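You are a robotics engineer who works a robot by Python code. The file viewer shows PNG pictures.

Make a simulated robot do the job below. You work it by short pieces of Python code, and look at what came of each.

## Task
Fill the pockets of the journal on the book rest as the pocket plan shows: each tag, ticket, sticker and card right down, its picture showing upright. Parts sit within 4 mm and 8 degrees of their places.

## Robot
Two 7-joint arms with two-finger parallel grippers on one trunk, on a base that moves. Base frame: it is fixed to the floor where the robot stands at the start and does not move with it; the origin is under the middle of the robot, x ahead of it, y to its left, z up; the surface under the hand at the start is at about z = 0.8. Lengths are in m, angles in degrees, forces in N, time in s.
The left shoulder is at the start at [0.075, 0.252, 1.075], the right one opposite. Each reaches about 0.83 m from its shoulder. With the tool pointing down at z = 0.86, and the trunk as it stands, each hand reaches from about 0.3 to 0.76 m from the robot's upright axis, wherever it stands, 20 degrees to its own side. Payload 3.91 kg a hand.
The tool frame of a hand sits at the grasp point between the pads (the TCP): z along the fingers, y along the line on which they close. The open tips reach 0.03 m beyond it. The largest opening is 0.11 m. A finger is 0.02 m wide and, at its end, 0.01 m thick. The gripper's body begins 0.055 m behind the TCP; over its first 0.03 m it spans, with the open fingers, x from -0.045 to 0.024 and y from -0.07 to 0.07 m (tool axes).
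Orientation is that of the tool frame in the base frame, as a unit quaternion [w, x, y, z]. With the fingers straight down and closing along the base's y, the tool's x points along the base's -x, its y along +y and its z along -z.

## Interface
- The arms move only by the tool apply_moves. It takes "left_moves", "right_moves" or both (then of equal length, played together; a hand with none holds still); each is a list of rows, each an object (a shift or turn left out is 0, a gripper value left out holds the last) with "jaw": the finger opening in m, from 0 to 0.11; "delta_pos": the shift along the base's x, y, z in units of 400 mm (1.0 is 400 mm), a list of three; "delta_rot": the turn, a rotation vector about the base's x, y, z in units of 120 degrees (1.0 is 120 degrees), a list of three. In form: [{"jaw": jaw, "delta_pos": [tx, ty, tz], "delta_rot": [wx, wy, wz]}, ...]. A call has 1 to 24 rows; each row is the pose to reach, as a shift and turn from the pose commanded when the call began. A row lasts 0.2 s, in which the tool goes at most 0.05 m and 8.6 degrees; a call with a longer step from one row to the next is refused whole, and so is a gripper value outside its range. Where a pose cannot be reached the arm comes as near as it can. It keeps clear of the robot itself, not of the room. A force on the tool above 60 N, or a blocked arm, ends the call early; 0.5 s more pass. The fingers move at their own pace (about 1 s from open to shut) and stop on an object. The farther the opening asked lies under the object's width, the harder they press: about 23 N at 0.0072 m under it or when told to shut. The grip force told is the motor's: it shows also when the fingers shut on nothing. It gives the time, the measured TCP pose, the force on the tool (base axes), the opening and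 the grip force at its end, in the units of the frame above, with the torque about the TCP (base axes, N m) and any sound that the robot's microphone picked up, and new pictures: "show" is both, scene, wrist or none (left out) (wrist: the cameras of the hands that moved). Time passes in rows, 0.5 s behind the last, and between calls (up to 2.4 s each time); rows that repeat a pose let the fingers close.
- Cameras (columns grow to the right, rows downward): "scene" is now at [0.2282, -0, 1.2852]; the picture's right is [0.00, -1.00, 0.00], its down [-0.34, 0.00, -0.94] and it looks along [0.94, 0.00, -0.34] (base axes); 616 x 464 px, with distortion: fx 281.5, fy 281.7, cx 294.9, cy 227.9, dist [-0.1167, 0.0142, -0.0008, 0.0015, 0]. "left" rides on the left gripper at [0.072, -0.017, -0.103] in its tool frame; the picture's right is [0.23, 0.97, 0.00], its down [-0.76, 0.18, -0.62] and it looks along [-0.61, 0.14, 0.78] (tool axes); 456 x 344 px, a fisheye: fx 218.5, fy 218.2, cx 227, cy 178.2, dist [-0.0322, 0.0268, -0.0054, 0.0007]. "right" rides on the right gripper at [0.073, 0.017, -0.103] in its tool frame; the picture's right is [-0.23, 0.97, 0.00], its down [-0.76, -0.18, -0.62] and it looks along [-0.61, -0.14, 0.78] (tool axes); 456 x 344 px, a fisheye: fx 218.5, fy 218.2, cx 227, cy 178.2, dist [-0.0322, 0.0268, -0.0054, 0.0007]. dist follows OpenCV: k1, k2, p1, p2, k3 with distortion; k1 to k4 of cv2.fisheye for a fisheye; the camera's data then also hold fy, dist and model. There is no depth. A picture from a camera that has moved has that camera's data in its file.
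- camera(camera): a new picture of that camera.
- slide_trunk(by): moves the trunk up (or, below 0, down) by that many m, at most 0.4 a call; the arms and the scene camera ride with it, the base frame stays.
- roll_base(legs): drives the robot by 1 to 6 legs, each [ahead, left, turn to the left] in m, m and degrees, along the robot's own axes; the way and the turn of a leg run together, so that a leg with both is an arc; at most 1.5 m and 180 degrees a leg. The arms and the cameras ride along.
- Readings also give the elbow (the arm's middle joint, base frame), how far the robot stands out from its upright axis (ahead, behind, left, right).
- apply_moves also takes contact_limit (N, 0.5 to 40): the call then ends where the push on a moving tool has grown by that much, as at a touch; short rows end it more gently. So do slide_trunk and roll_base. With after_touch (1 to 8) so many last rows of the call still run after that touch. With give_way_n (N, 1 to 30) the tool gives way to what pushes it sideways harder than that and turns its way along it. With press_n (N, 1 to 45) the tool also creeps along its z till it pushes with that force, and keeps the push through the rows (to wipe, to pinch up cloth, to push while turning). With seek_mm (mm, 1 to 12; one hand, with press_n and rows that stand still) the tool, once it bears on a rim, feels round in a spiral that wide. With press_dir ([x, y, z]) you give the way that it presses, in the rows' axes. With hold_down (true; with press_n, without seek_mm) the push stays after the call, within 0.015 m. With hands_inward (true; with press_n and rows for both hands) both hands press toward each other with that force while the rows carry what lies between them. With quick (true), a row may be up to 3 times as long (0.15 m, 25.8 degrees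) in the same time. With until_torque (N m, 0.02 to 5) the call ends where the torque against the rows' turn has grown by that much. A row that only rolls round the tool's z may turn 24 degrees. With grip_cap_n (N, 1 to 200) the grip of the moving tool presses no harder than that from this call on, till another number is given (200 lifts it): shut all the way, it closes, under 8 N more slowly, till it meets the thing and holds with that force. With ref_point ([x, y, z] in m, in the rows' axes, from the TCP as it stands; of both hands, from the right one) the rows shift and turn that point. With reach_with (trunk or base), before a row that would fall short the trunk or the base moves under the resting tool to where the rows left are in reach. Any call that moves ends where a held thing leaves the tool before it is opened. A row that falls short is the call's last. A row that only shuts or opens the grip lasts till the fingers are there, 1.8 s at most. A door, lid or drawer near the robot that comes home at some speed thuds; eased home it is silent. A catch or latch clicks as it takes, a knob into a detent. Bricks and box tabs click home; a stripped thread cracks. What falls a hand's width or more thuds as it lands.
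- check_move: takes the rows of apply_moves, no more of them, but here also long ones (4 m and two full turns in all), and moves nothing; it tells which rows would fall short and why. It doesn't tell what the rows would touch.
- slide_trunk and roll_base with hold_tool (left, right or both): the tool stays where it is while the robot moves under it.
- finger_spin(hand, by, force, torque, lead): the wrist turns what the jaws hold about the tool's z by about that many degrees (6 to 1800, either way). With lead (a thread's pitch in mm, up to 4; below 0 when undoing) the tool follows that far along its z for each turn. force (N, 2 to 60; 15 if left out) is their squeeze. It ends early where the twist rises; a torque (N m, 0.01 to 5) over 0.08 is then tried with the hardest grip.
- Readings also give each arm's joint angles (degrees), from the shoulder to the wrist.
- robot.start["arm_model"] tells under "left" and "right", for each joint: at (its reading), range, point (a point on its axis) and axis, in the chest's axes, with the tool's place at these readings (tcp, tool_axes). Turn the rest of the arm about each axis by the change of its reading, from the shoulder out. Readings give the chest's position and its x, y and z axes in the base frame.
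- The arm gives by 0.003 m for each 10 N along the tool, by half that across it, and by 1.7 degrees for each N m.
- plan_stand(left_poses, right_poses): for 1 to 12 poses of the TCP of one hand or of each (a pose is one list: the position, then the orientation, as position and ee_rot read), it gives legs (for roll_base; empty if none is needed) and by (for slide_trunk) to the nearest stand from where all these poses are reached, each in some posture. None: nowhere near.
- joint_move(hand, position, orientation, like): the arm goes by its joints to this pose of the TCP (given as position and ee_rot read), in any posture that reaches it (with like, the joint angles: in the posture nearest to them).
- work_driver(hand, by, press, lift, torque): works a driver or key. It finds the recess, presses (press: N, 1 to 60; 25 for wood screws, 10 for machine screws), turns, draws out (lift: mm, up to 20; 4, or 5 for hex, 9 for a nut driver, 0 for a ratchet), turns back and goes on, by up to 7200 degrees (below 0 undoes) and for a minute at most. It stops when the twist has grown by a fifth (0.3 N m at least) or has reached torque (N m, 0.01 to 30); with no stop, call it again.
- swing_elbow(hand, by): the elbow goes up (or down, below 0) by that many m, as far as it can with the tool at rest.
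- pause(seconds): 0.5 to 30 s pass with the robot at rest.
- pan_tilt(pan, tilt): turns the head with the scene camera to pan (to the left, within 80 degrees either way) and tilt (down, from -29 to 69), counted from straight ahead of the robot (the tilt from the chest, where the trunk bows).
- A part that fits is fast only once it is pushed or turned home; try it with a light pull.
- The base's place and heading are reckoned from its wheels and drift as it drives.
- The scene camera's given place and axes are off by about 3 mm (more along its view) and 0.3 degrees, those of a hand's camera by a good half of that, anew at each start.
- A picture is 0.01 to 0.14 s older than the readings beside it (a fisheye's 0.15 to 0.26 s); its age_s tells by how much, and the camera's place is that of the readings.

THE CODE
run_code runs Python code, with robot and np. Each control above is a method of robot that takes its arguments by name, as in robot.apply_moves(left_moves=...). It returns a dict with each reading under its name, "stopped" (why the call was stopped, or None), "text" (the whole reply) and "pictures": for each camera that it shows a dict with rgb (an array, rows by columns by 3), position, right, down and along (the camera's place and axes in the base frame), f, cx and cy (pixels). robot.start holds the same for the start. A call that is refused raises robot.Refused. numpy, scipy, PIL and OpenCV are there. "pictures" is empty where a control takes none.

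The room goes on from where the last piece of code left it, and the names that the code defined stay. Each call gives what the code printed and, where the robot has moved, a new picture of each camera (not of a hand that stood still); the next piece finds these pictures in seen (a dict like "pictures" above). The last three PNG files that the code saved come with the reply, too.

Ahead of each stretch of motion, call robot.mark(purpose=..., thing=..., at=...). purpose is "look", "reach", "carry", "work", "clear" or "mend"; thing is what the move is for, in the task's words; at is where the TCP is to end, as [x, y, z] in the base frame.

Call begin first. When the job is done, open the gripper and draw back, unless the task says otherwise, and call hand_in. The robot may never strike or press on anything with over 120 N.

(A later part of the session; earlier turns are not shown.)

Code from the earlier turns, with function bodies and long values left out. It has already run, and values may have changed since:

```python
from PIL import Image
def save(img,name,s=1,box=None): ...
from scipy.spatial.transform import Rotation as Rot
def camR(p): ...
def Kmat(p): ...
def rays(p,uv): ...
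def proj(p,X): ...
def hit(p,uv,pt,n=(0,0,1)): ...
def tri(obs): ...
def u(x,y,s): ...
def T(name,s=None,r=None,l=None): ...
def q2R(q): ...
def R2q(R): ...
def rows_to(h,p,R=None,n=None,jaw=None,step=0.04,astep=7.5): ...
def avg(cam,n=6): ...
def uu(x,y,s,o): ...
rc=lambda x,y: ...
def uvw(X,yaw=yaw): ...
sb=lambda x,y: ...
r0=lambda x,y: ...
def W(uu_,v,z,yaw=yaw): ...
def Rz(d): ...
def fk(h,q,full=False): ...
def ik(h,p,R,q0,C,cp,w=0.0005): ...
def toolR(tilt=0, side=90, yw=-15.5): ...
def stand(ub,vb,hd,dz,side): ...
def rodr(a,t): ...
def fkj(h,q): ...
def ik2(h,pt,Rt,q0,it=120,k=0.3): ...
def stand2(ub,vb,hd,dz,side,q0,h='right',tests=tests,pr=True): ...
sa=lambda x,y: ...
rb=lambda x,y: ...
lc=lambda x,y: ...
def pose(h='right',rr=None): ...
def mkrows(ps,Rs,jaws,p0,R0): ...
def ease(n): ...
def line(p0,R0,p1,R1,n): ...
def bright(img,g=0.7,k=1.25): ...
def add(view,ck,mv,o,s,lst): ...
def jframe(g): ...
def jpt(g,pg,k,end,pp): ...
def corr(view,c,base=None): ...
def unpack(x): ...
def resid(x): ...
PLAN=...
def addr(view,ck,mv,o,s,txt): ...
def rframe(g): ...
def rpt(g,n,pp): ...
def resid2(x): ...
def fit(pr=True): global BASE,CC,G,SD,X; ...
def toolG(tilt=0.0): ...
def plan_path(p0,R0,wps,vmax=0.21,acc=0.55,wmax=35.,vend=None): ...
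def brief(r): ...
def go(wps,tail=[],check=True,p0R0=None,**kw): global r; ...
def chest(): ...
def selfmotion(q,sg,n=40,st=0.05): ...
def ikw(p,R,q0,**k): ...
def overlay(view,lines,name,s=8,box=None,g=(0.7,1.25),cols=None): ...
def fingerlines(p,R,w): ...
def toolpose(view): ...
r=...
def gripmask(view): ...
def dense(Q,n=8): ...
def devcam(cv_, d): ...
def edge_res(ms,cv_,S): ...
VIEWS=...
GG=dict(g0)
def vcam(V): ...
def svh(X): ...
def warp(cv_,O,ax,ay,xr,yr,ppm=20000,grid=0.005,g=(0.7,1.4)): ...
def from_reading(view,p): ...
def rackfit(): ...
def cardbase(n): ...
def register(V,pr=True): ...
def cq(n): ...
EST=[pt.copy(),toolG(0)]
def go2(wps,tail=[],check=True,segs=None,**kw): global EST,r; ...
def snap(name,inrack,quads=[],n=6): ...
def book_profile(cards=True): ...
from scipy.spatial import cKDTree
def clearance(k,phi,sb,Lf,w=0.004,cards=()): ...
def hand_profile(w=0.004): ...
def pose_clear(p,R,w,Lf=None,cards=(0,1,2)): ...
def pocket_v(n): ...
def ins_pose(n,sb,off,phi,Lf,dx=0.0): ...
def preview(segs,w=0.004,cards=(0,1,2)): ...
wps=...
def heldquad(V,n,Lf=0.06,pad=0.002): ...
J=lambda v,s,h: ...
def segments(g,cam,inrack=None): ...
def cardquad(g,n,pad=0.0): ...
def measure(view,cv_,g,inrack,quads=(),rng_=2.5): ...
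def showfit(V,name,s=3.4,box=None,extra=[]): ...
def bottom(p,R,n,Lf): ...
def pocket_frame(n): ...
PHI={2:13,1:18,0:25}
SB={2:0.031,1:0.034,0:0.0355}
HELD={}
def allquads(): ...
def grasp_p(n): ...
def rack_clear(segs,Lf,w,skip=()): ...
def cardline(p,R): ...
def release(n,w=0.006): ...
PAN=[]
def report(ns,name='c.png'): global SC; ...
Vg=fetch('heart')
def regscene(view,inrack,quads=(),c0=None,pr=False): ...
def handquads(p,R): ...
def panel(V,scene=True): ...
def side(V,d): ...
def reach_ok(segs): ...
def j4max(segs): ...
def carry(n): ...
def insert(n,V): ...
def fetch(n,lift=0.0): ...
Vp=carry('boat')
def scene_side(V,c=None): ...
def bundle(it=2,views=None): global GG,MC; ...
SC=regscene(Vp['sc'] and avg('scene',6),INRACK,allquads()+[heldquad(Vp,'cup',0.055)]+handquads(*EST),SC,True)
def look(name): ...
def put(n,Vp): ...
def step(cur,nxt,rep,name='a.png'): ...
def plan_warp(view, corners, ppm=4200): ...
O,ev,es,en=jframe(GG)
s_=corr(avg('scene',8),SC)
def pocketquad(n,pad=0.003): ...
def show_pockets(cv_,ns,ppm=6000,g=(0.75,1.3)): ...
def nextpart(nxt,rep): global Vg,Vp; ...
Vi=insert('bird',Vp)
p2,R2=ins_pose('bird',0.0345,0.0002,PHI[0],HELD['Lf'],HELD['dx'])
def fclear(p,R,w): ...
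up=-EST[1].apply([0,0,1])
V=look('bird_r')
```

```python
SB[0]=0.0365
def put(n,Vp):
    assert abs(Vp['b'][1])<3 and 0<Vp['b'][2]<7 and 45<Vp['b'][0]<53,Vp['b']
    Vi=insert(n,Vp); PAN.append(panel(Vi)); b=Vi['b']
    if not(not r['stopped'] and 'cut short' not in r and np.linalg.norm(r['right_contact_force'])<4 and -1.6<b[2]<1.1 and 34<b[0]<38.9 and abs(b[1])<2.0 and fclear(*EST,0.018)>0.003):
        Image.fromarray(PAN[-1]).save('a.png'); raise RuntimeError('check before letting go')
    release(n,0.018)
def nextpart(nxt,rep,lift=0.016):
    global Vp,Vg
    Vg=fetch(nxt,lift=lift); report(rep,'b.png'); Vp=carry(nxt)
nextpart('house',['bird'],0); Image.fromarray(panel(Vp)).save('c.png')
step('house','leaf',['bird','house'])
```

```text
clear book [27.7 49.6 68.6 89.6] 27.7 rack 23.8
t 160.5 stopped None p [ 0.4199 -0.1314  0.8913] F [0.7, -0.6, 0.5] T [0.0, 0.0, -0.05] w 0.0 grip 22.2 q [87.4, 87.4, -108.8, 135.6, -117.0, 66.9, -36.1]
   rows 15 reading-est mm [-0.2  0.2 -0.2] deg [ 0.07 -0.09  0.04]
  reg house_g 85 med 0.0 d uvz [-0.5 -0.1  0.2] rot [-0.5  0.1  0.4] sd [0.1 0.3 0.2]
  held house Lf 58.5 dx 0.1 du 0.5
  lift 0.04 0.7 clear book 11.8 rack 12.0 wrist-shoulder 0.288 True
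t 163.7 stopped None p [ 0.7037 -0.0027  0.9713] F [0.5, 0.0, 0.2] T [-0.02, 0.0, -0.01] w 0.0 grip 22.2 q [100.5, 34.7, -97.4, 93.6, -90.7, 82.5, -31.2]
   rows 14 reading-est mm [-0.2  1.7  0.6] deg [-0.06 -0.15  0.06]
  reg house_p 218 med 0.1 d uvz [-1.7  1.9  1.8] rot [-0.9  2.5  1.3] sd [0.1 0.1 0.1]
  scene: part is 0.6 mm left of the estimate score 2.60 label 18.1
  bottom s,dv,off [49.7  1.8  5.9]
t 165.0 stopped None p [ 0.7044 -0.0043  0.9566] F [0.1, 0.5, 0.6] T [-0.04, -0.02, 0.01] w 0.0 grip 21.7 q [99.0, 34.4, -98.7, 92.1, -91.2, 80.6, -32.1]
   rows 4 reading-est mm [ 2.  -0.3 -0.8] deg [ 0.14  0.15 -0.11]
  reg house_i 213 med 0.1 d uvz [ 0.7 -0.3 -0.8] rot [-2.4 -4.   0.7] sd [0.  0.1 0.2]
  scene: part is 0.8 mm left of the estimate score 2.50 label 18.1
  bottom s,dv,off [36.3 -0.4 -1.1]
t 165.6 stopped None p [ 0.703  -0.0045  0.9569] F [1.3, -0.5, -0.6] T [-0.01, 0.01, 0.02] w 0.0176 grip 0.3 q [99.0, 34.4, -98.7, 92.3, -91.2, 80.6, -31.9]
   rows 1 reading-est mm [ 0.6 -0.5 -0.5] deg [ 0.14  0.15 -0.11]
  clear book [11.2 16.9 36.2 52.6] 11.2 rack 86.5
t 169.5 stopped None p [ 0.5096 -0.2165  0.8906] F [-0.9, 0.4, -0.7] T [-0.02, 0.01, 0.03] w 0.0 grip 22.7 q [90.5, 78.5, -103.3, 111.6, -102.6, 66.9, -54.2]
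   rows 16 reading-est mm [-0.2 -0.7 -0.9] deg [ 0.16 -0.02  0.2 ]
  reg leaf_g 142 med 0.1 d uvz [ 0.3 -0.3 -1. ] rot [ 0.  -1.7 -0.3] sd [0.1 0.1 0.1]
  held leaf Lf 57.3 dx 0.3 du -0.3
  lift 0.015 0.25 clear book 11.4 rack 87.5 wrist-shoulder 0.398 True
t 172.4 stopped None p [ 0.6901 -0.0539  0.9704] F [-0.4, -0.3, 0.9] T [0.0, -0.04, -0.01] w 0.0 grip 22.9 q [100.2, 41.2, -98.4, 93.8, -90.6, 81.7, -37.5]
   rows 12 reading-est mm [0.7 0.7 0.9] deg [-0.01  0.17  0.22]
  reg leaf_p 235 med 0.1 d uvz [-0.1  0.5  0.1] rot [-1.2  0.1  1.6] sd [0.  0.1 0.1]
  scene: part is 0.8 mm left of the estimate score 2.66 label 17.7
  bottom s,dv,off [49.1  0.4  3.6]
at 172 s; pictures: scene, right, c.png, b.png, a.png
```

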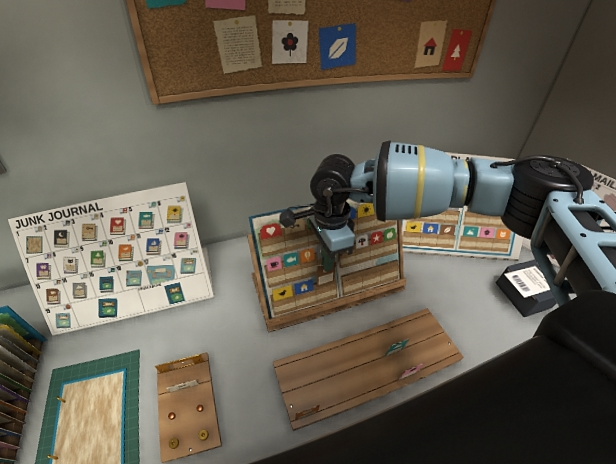

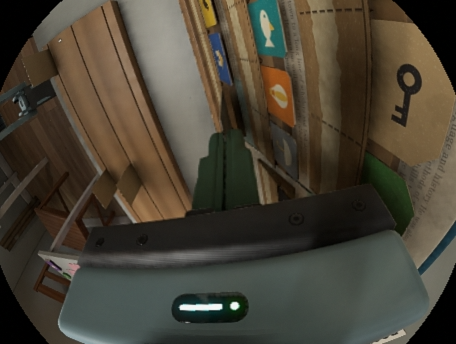

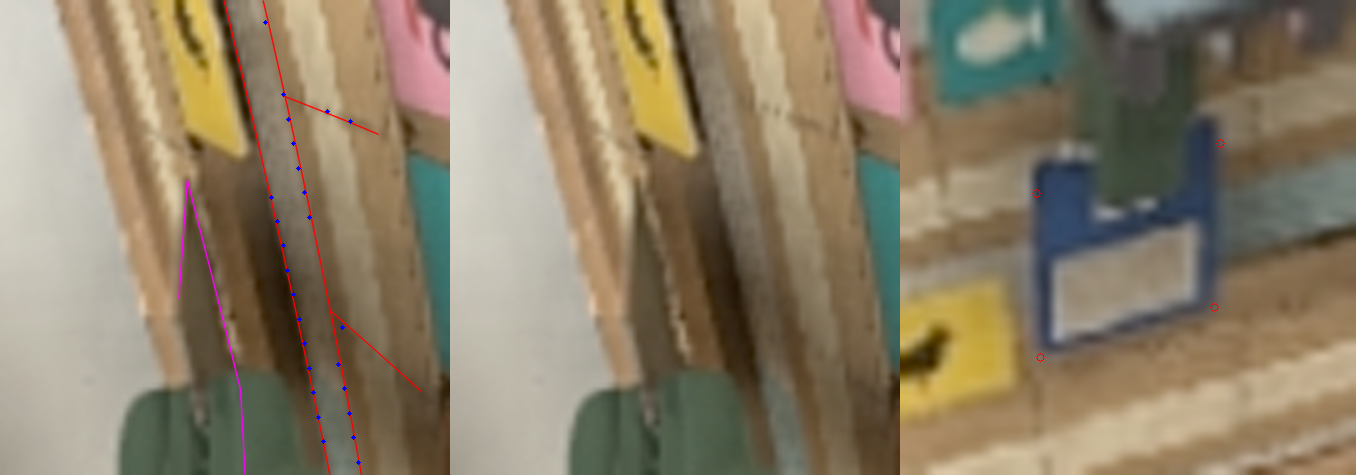

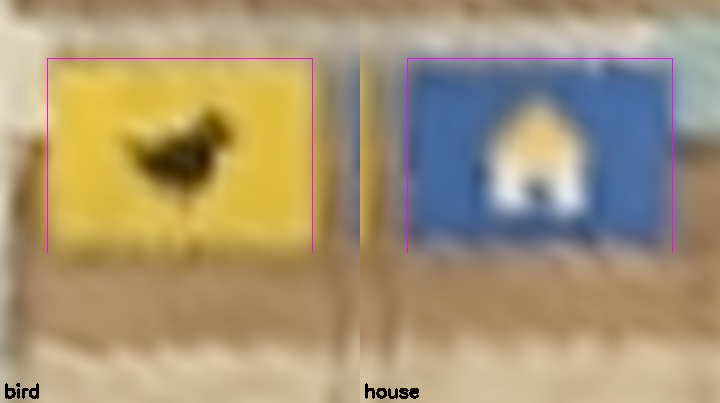

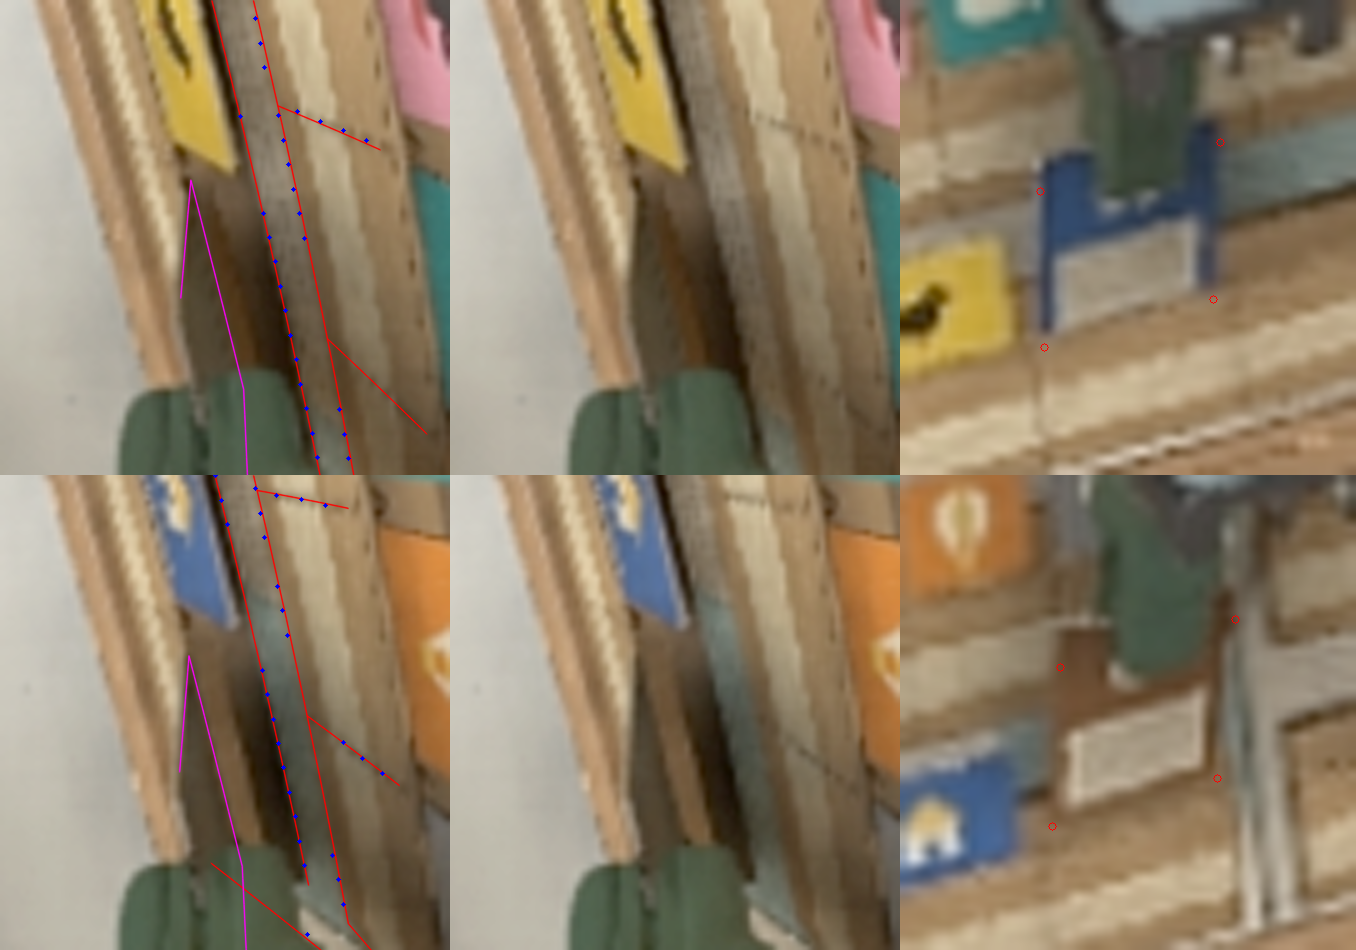

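```python
step('leaf','mountain',['house','leaf'],'c.png')
step('mountain','flower',['house','leaf','mountain'])
```

```text
t 173.6 stopped None p [ 0.6892 -0.0548  0.9556] F [0.5, 0.2, 0.2] T [0.02, 0.0, -0.03] w 0.0 grip 23.3 q [98.9, 41.2, -98.8, 93.8, -91.8, 80.4, -37.4]
   rows 4 reading-est mm [ 1.3 -0.7 -0.5] deg [ 0.04 -0.08  0.21]
  reg leaf_i 229 med 0.1 d uvz [ 0.6 -0.  -0.3] rot [ 1.7  1.5 -1.1] sd [0.  0.  0.1]
  scene: part is 0.4 mm left of the estimate score 2.57 label 17.9
  bottom s,dv,off [36.5  0.1 -0.3]
t 174.2 stopped None p [ 0.6892 -0.0549  0.9554] F [0.3, -0.4, -0.2] T [-0.01, 0.02, -0.04] w 0.018 grip 0.1 q [98.8, 41.2, -98.8, 93.7, -91.7, 80.3, -37.4]
   rows 1 reading-est mm [ 1.3 -0.8 -0.7] deg [ 0.04 -0.08  0.21]
  clear book [10.8 16.2 35.1 55.2] 10.8 rack 54.8
t 178.3 stopped None p [ 0.489  -0.0935  0.8903] F [-0.7, 1.2, 3.0] T [0.02, 0.05, -0.02] w 0.0 grip 22.9 q [90.4, 72.0, -107.3, 129.9, -113.4, 70.1, -27.5]
   rows 14 reading-est mm [ 0.8 -0.6 -1.2] deg [ 0.16 -0.02  0.2 ]
  reg mountain_g 145 med 0.1 d uvz [ 0.3  0.5 -1. ] rot [-0.8 -1.4 -0.6] sd [0.1 0.2 0.1]
  held mountain Lf 57.3 dx -0.5 du -0.3
  lift 0.015 0.25 clear book 11.5 rack 54.9 wrist-shoulder 0.31 True
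t 180.8 stopped None p [ 0.6718 -0.1221  0.969 ] F [0.7, -0.3, 0.1] T [0.01, -0.01, 0.01] w 0.0 grip 23.0 q [99.6, 49.5, -97.9, 93.1, -90.5, 81.6, -46.4]
   rows 11 reading-est mm [ 1.9  0.6 -0.5] deg [0.38 0.03 0.21]
  reg mountain_p 238 med 0.09 d uvz [0.  0.9 1. ] rot [-1.1  1.5  2.3] sd [0.  0.1 0.1]
  scene: part is 1.9 mm left of the estimate score 2.68 label 18.5
  bottom s,dv,off [49.9  0.8  3.9]
t 182.0 stopped None p [ 0.6707 -0.1235  0.9561] F [-0.8, -0.1, 0.5] T [-0.02, 0.1, -0.04] w 0.0 grip 23.0 q [98.4, 49.5, -98.3, 93.0, -91.5, 80.3, -46.4]
   rows 4 reading-est mm [ 2.3 -1.3 -0.1] deg [ 0.28 -0.04  0.05]
  reg mountain_i 236 med 0.09 d uvz [ 1.2 -0.5 -0.1] rot [-0.9 -0.1  1.8] sd [0.  0.1 0.1]
  scene: part is 0.8 mm left of the estimate score 1.94 label 18.3
  bottom s,dv,off [37.  -0.6 -1. ]
t 182.6 stopped None p [ 0.6708 -0.1233  0.9559] F [-0.1, -0.1, -0.5] T [0.03, -0.02, 0.0] w 0.0181 grip 0.1 q [98.4, 49.5, -98.3, 93.0, -91.5, 80.3, -46.4]
   rows 1 reading-est mm [ 2.4 -1.1 -0.3] deg [0.22 0.05 0.05]
  clear book [11.  17.8 39.3 61.9] 11.0 rack 192.0
t 186.1 stopped None p [ 0.4369 -0.0794  0.8897] F [-2.6, 0.7, -0.1] T [0.09, 0.16, 0.0] w 0.0001 grip 22.8 q [88.6, 77.8, -110.2, 138.7, -119.1, 70.2, -23.4]
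   rows 14 reading-est mm [ 1.4 -1.6 -1.8] deg [ 0.46  0.34 -0.05]
  reg flower_g 112 med 0.1 d uvz [ 2.1 -0.5 -0.6] rot [-1.1 -0.9 -1.8] sd [0.1 0.4 0.2]
  held flower Lf 57.7 dx 0.5 du -2.1
  lift 0.04 0.7 clear book 11.5 rack 180.3 wrist-shoulder 0.269 True
t 189.0 stopped None p [ 0.6559 -0.1742  0.9679] F [0.7, -0.1, 0.7] T [-0.04, 0.0, -0.01] w 0.0001 grip 23.1 q [100.3, 54.6, -98.6, 91.2, -90.1, 81.7, -53.5]
   rows 12 reading-est mm [ 0.6 -0.6 -2. ] deg [-0.08  0.26  0.06]
  reg flower_p 216 med 0.1 d uvz [ 0.6  0.9 -0.7] rot [-0.2  5.2  2.3] sd [0.  0.1 0.1]
  scene: part is 0.1 mm left of the estimate score 1.92 label 19.3
  bottom s,dv,off [48.5  0.7  3.1]
at 189 s; pictures: scene, right, c.png, b.png, a.png
```

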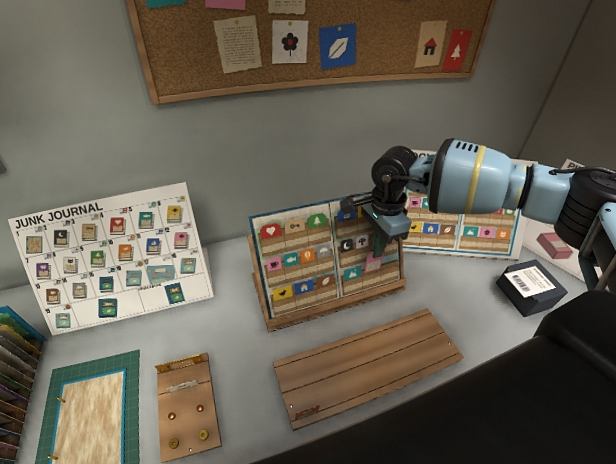

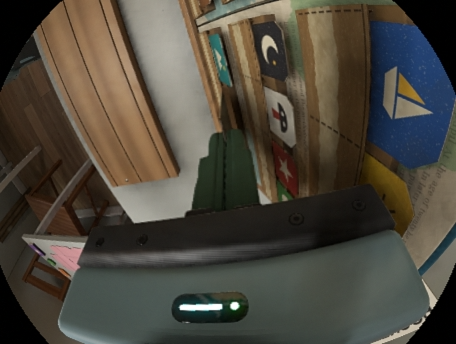

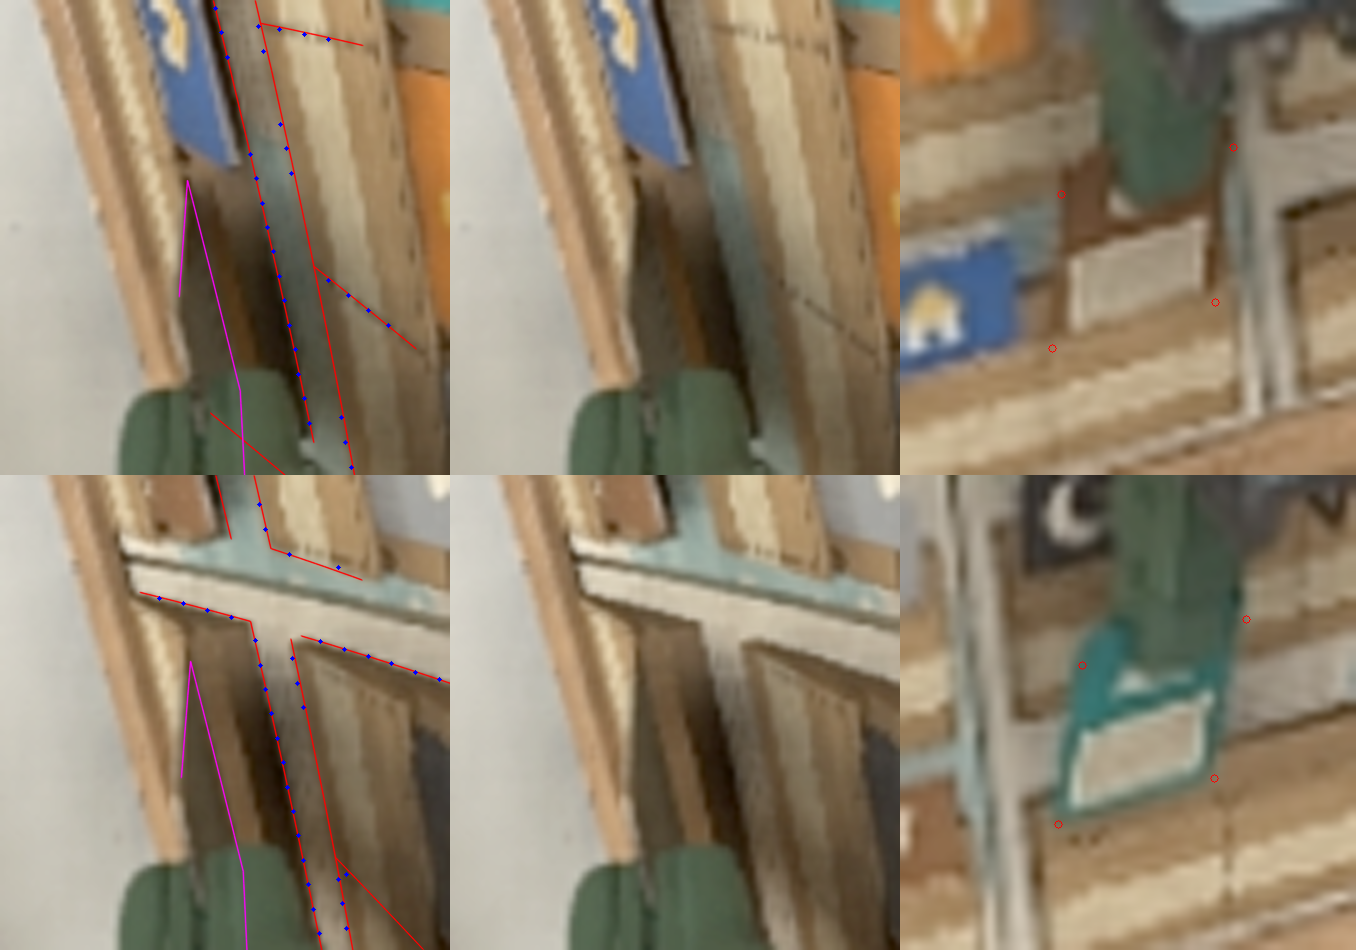

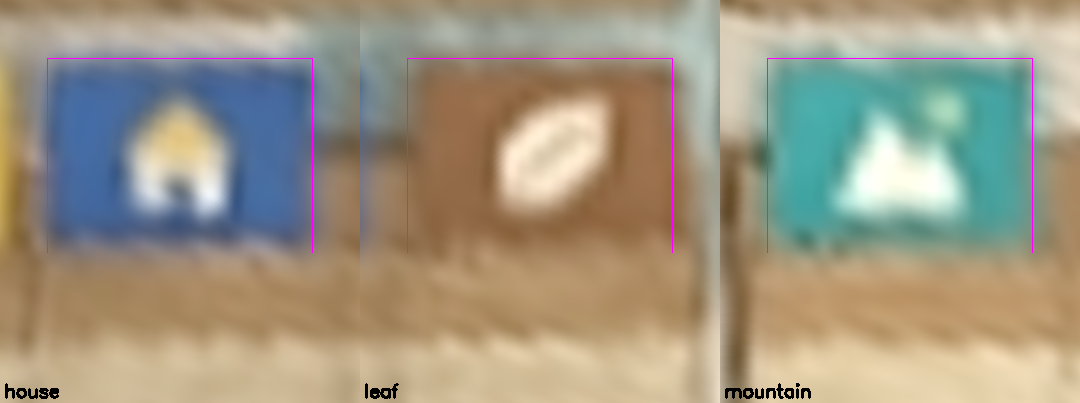

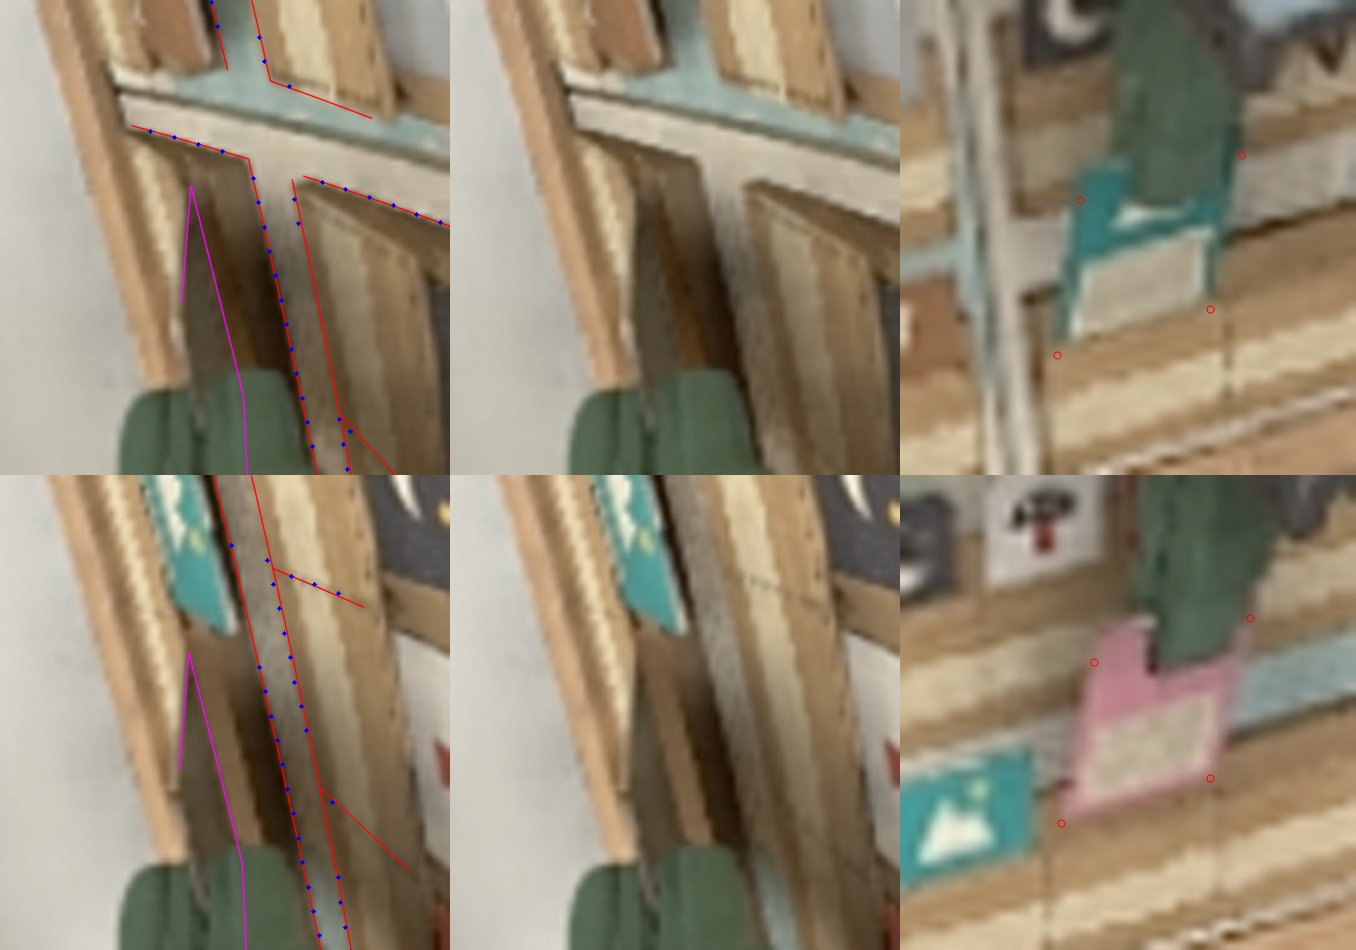

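```python
step('flower','cat',['mountain','flower'])
```

```text
t 190.3 stopped None p [ 0.6567 -0.1749  0.9555] F [-0.2, 0.7, 1.1] T [-0.02, 0.03, 0.0] w 0.0001 grip 22.7 q [99.0, 54.5, -98.9, 90.9, -90.9, 80.3, -53.6]
   rows 4 reading-est mm [ 2.9 -1.7 -1. ] deg [-0.08  0.26 -0.03]
  reg flower_i 222 med 0.1 d uvz [ 1.5 -0.5 -0.5] rot [-1.3  5.8  3.2] sd [0.  0.1 0.2]
  scene: part is 0.6 mm left of the estimate score 1.84 label 19.3
  bottom s,dv,off [36.6 -0.7 -0.9]
t 190.8 stopped None p [ 0.6568 -0.1748  0.9554] F [0.0, -0.4, -0.1] T [0.01, 0.0, -0.01] w 0.0179 grip 0.2 q [99.0, 54.5, -98.9, 90.9, -90.9, 80.3, -53.5]
   rows 1 reading-est mm [ 3.  -1.6 -1.1] deg [-0.08  0.26  0.06]
  clear book [11.1 17.3 37.8 57.5] 11.1 rack 1000
t 194.9 stopped None p [0.4979 0.1364 0.8913] F [-0.2, -0.4, -0.1] T [-0.02, 0.04, -0.01] w 0.0 grip 23.4 q [87.2, 29.8, -107.5, 132.7, -118.2, 81.5, 17.2]
   rows 17 reading-est mm [ 0.4 -1.1 -0.2] deg [ 0.3  -0.21  0.04]
  reg cat_g 63 med 0.1 d uvz [ 0.3 -1.7  0.6] rot [-0.5  0.   0.2] sd [0.1 0.4 0.4]
  held cat Lf 58.9 dx 1.7 du -0.3
  lift 0.04 0.7 clear book 11.9 rack 1000 wrist-shoulder 0.303 True
t 198.7 stopped None p [ 0.6415 -0.2256  0.9724] F [0.6, 0.4, 1.5] T [0.01, -0.03, -0.01] w 0.0 grip 23.3 q [98.3, 59.0, -95.8, 87.3, -90.5, 82.9, -61.6]
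   rows 16 reading-est mm [ 0.8 -0.8  1.3] deg [ 0.07  0.24 -0.1 ]
  reg cat_p 202 med 0.1 d uvz [0.7 0.1 0.5] rot [-0.3  1.9  1.1] sd [0.  0.1 0.1]
  scene: part is -0.2 mm left of the estimate score 2.42 label 19.3
  bottom s,dv,off [49.7  0.   3.1]
at 199 s; pictures: scene, right, b.png, a.png
```

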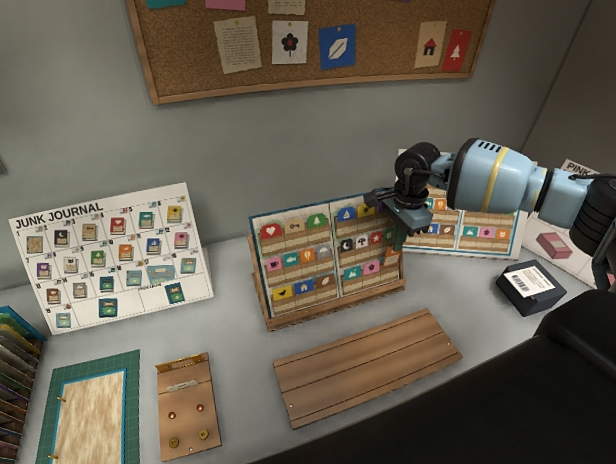

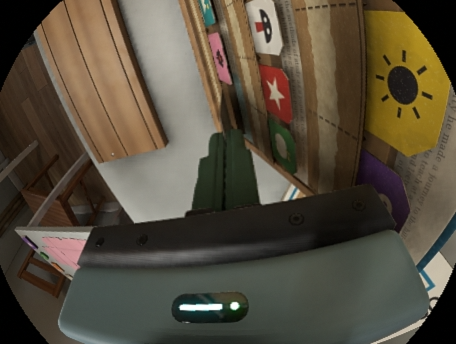

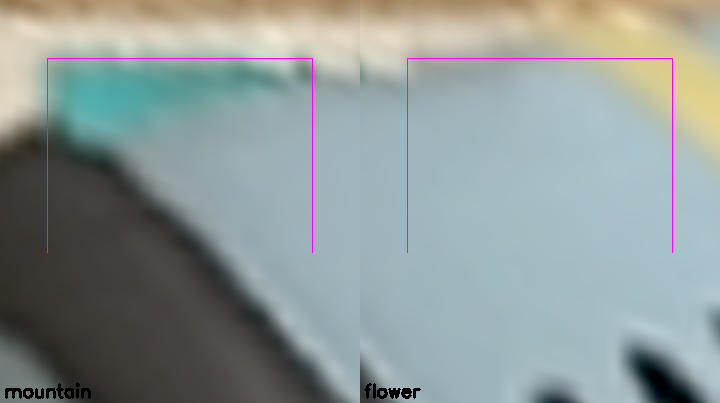

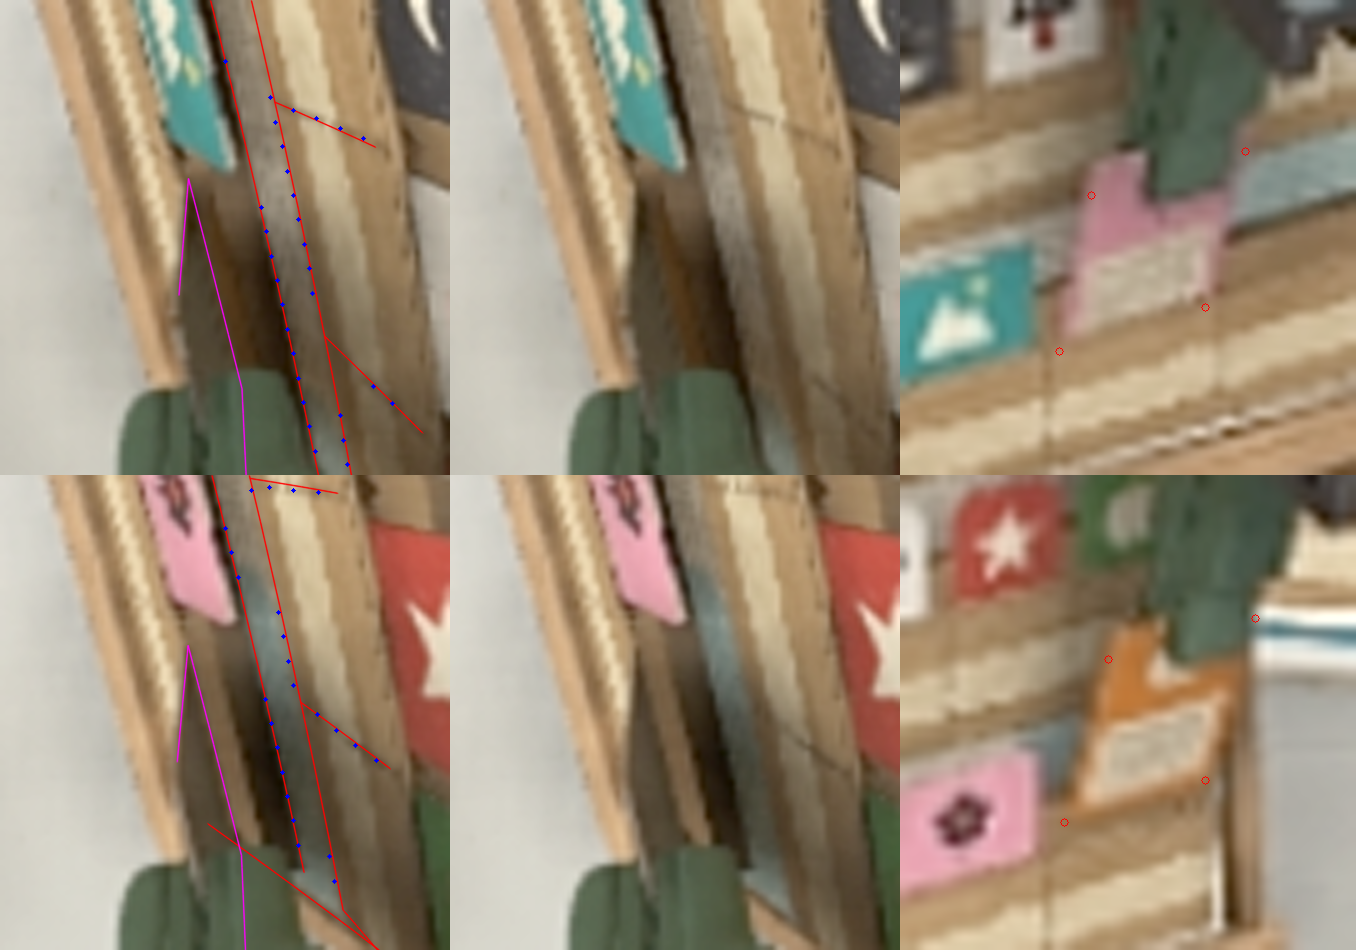

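```python
put('cat',Vp); Image.fromarray(PAN[-1]).save('a.png')
O,ev,es,en=jframe(GG); up=-EST[1].apply([0,0,1]); end=W(0.53,-0.12,1.04)
wps=[dict(p=EST[0]+up*0.016,R=EST[1],rad=0.005,rad2=0.01,v=0.05),dict(p=EST[0]+up*0.022+en*0.045,R=EST[1],rad=0.02,rad2=0.04,v=0.12),dict(p=end,R=toolG(0),jaw=0.08,v=0.15)]
print(preview([(wps,[])],0.018))
robot.mark(purpose="clear",thing="journal, all pockets filled",at=[float(x) for x in end])
go2(wps)
s_=avg('scene',12); cF=corr(s_,regscene(s_,[],allquads(),SC,True))
rowsim=[show_pockets(cF,PLAN[(1,k)]+PLAN[(-1,k)],3100) for k in(2,1,0)]; Wm=max(i.shape[1] for i in rowsim)
Image.fromarray(np.vstack([np.pad(i,((0,4),(0,Wm-i.shape[1]),(0,0))) for i in rowsim])).save('b.png')
Image.fromarray(warp(cF,O+en*0.007,-ev,es,(-0.181,0.181),(-0.012,0.242),4200,None,(0.8,1.2))).save('c.png')
```

```text
t 200.1 stopped stopped in row 4 (right hand): the force on the tool changed by as much as was asked; the commanded pose now lies on the row's line, as far along as the tool got p [ 0.6397 -0.2246  0.9634] F [-0.8, 0.7, 0.0] T [0.0, 0.0, 0.0] w 0.0 grip 23.0 q [97.4, 58.9, -95.9, 87.3, -91.0, 81.9, -61.4]
   !! stopped in row 4 (right hand): the force on the tool changed by as much as was asked; the commanded pose now lies on the row's line, as far along as the tool got
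   rows 4 reading-est mm [ 0.5 -0.7  1.1] deg [ 0.07  0.24 -0.1 ]
  reg cat_i 196 med 0.1 d uvz [ 1.4  0.2 -0. ] rot [1.1 4.5 0.5] sd [0.  0.1 0.1]
  scene: part is 0.0 mm left of the estimate score 2.17 label 18.9
  bottom s,dv,off [40.8  0.7  1.4]
Traceback (most recent call last):
  File "code64", line 2, in <module>
    put('cat',Vp); Image.fromarray(PAN[-1]).save('a.png')
    ~~~^^^^^^^^^^
  File "code61", line 7, in put
    Image.fromarray(PAN[-1]).save('a.png'); raise RuntimeError('check before letting go')
                                            ^^^^^^^^^^^^^^^^^^^^^^^^^^^^^^^^^^^^^^^^^^^^^
RuntimeError: check before letting go
at 200 s; pictures: scene, right, a.png
```

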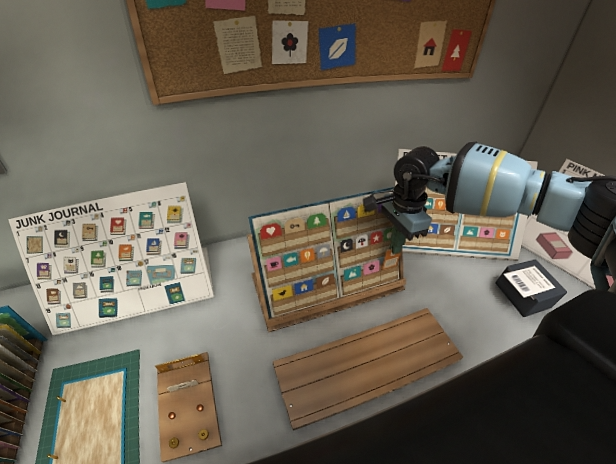

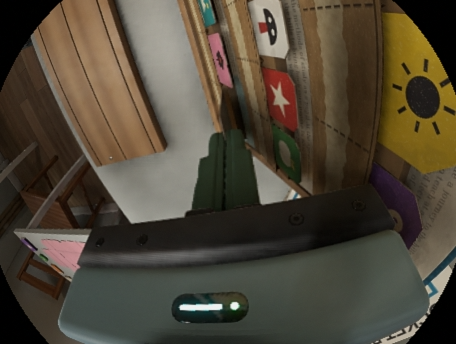

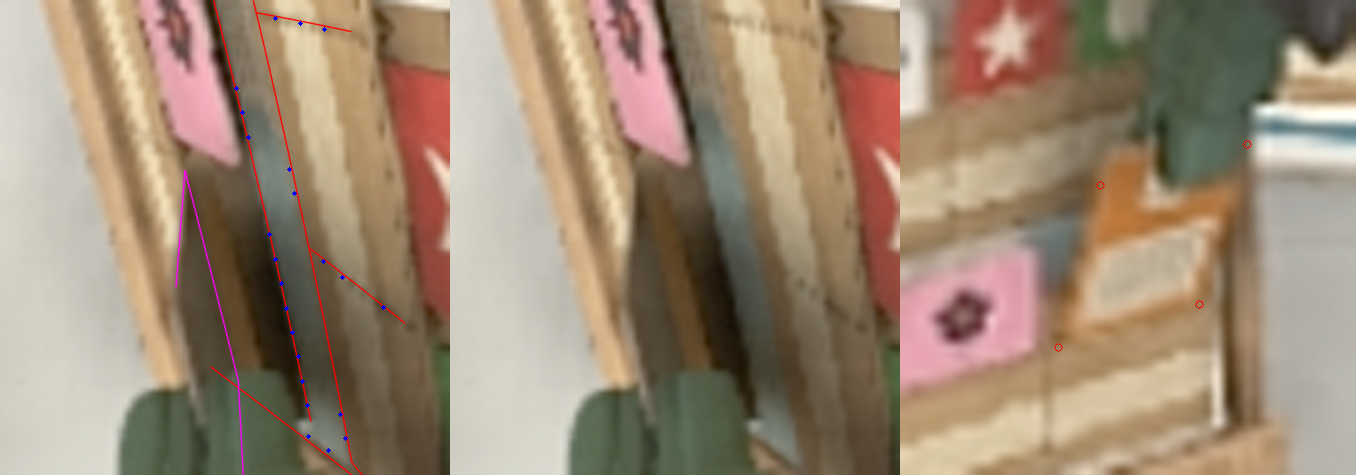

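```python
V=VIEWS[-1]; pt=V['p']+V['d'][:3]; Rt=Rot.from_rotvec(V['d'][3:])*V['R']
print('hand clearance',pose_clear(pt,Rt,0.0,cards=(1,2)))
Vq=VIEWS[-2]
Image.fromarray(np.hstack([overlay(vcam(x),[],None,12,(205,75,265,140),(0.6,1.7)) for x in(Vq,V)])).save('a.png')
s_=avg('scene',12); cF=corr(s_,regscene(s_,[],allquads(),SC,True)); P,ev,up=pocket_frame('cat')
Image.fromarray(np.hstack([warp(cF,P,-ev,up,(-0.035,0.035),(0.02,0.09),11000),warp(cF,pt,Rt.apply([-1,0,0]),Rt.apply([0,0,-1]),(-0.035,0.035),(-0.095,-0.025),11000)[:770]][:1])).save('b.png')
Image.fromarray(warp(cF,pt,Rt.apply([-1,0,0]),Rt.apply([0,0,-1]),(-0.035,0.035),(-0.097,-0.015),11000)).save('c.png'); print(HELD)
```

```text
hand clearance 0.00858858899608487
  scene 159 0.1 [ 3.3  0.1  7.8 -3.   7.9  4.2]
{'n': 'cat', 'Lf': np.float64(0.05888524048721311), 'dx': np.float64(0.0016966002236754828)}
at 200 s; pictures: a.png, b.png, c.png
```

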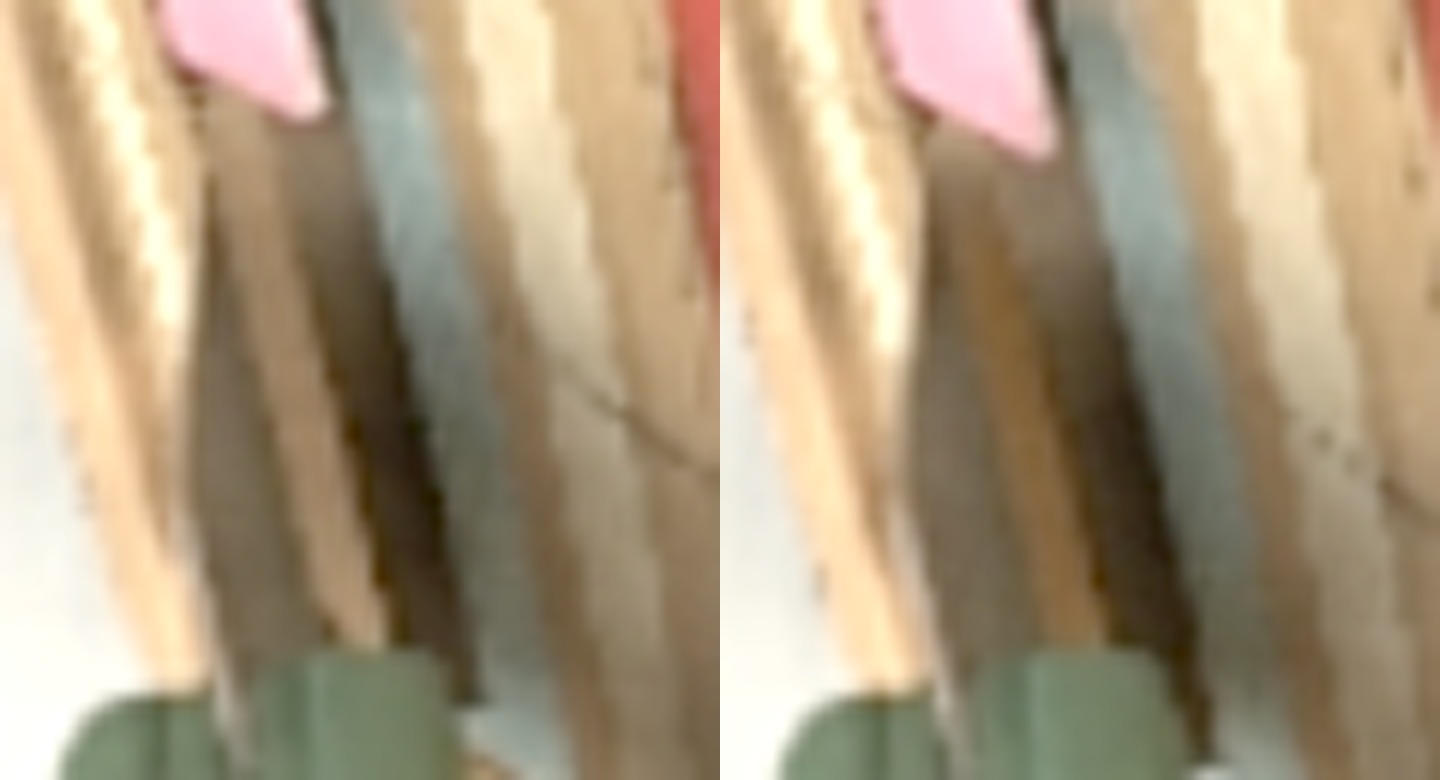

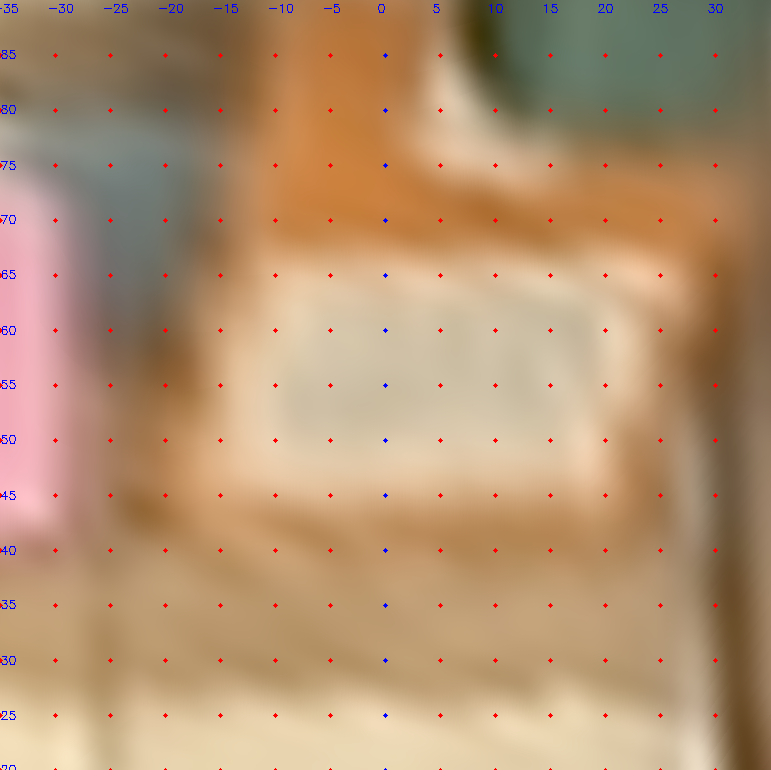

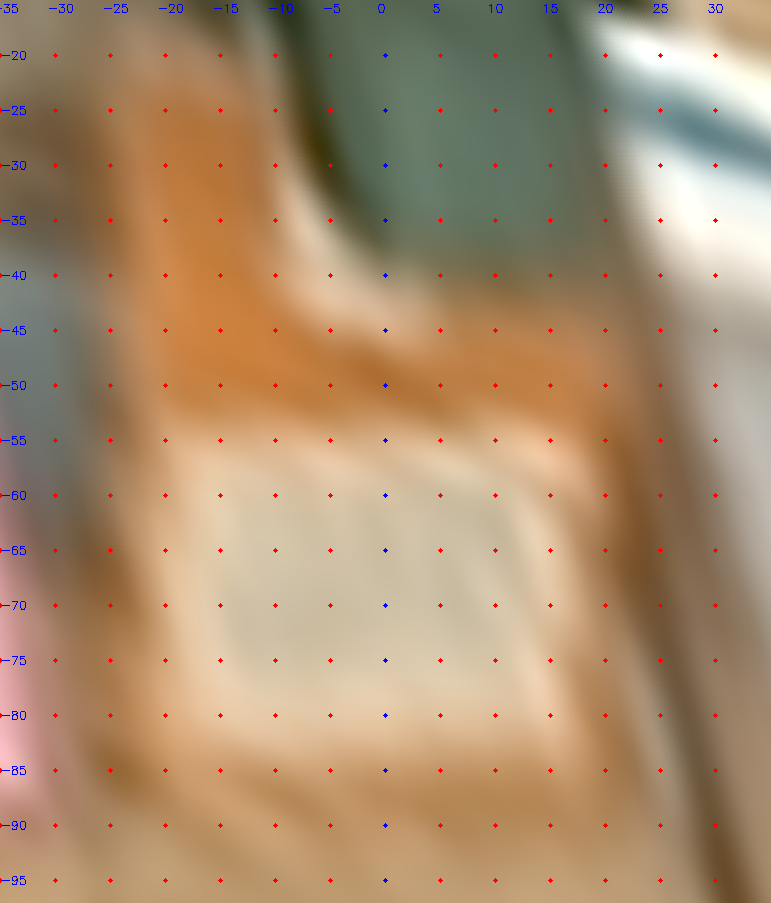

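```python
tip=[0,0,0.03+HELD['Lf']]; EST[0]=pt+Rt.apply(tip)-EST[1].apply(tip); print(bottom(EST[0]+EST[1].apply([HELD['dx'],0,0]),EST[1],'cat',HELD['Lf']))
p1,R1=ins_pose('cat',0.0415,-0.0004,PHI[0],HELD['Lf'],HELD['dx']); p2,_=ins_pose('cat',0.0368,-0.0004,PHI[0],HELD['Lf'],HELD['dx'])
robot.mark(purpose="carry",thing="cat card",at=[float(x) for x in p2])
go2(None,segs=[([dict(p=p1,R=R1,v=0.012)],[]),([dict(p=p2,R=R1,v=0.012)],[])],contact_limit=4)
Vi=look('cat_i2'); Image.fromarray(panel(Vi)).save('a.png')
```

```text
[40.7902  0.6725  1.403 ]
t 201.1 stopped None p [ 0.6416 -0.2252  0.9585] F [1.2, -0.9, 1.1] T [0.0, 0.01, -0.07] w 0.0 grip 22.9 q [96.8, 59.1, -96.0, 87.6, -91.6, 81.0, -61.6]
   rows 3 reading-est mm [ 1.8 -0.6  0.7] deg [-0.3  -0.2   0.31]
  reg cat_i2 196 med 0.1 d uvz [ 0.3  0.3 -0.1] rot [-0.8  2.6  2.5] sd [0.  0.1 0.1]
  scene: part is 0.4 mm left of the estimate score 1.99 label 19.1
  bottom s,dv,off [36.7  0.2 -0.5]
at 201 s; pictures: scene, right, a.png
```

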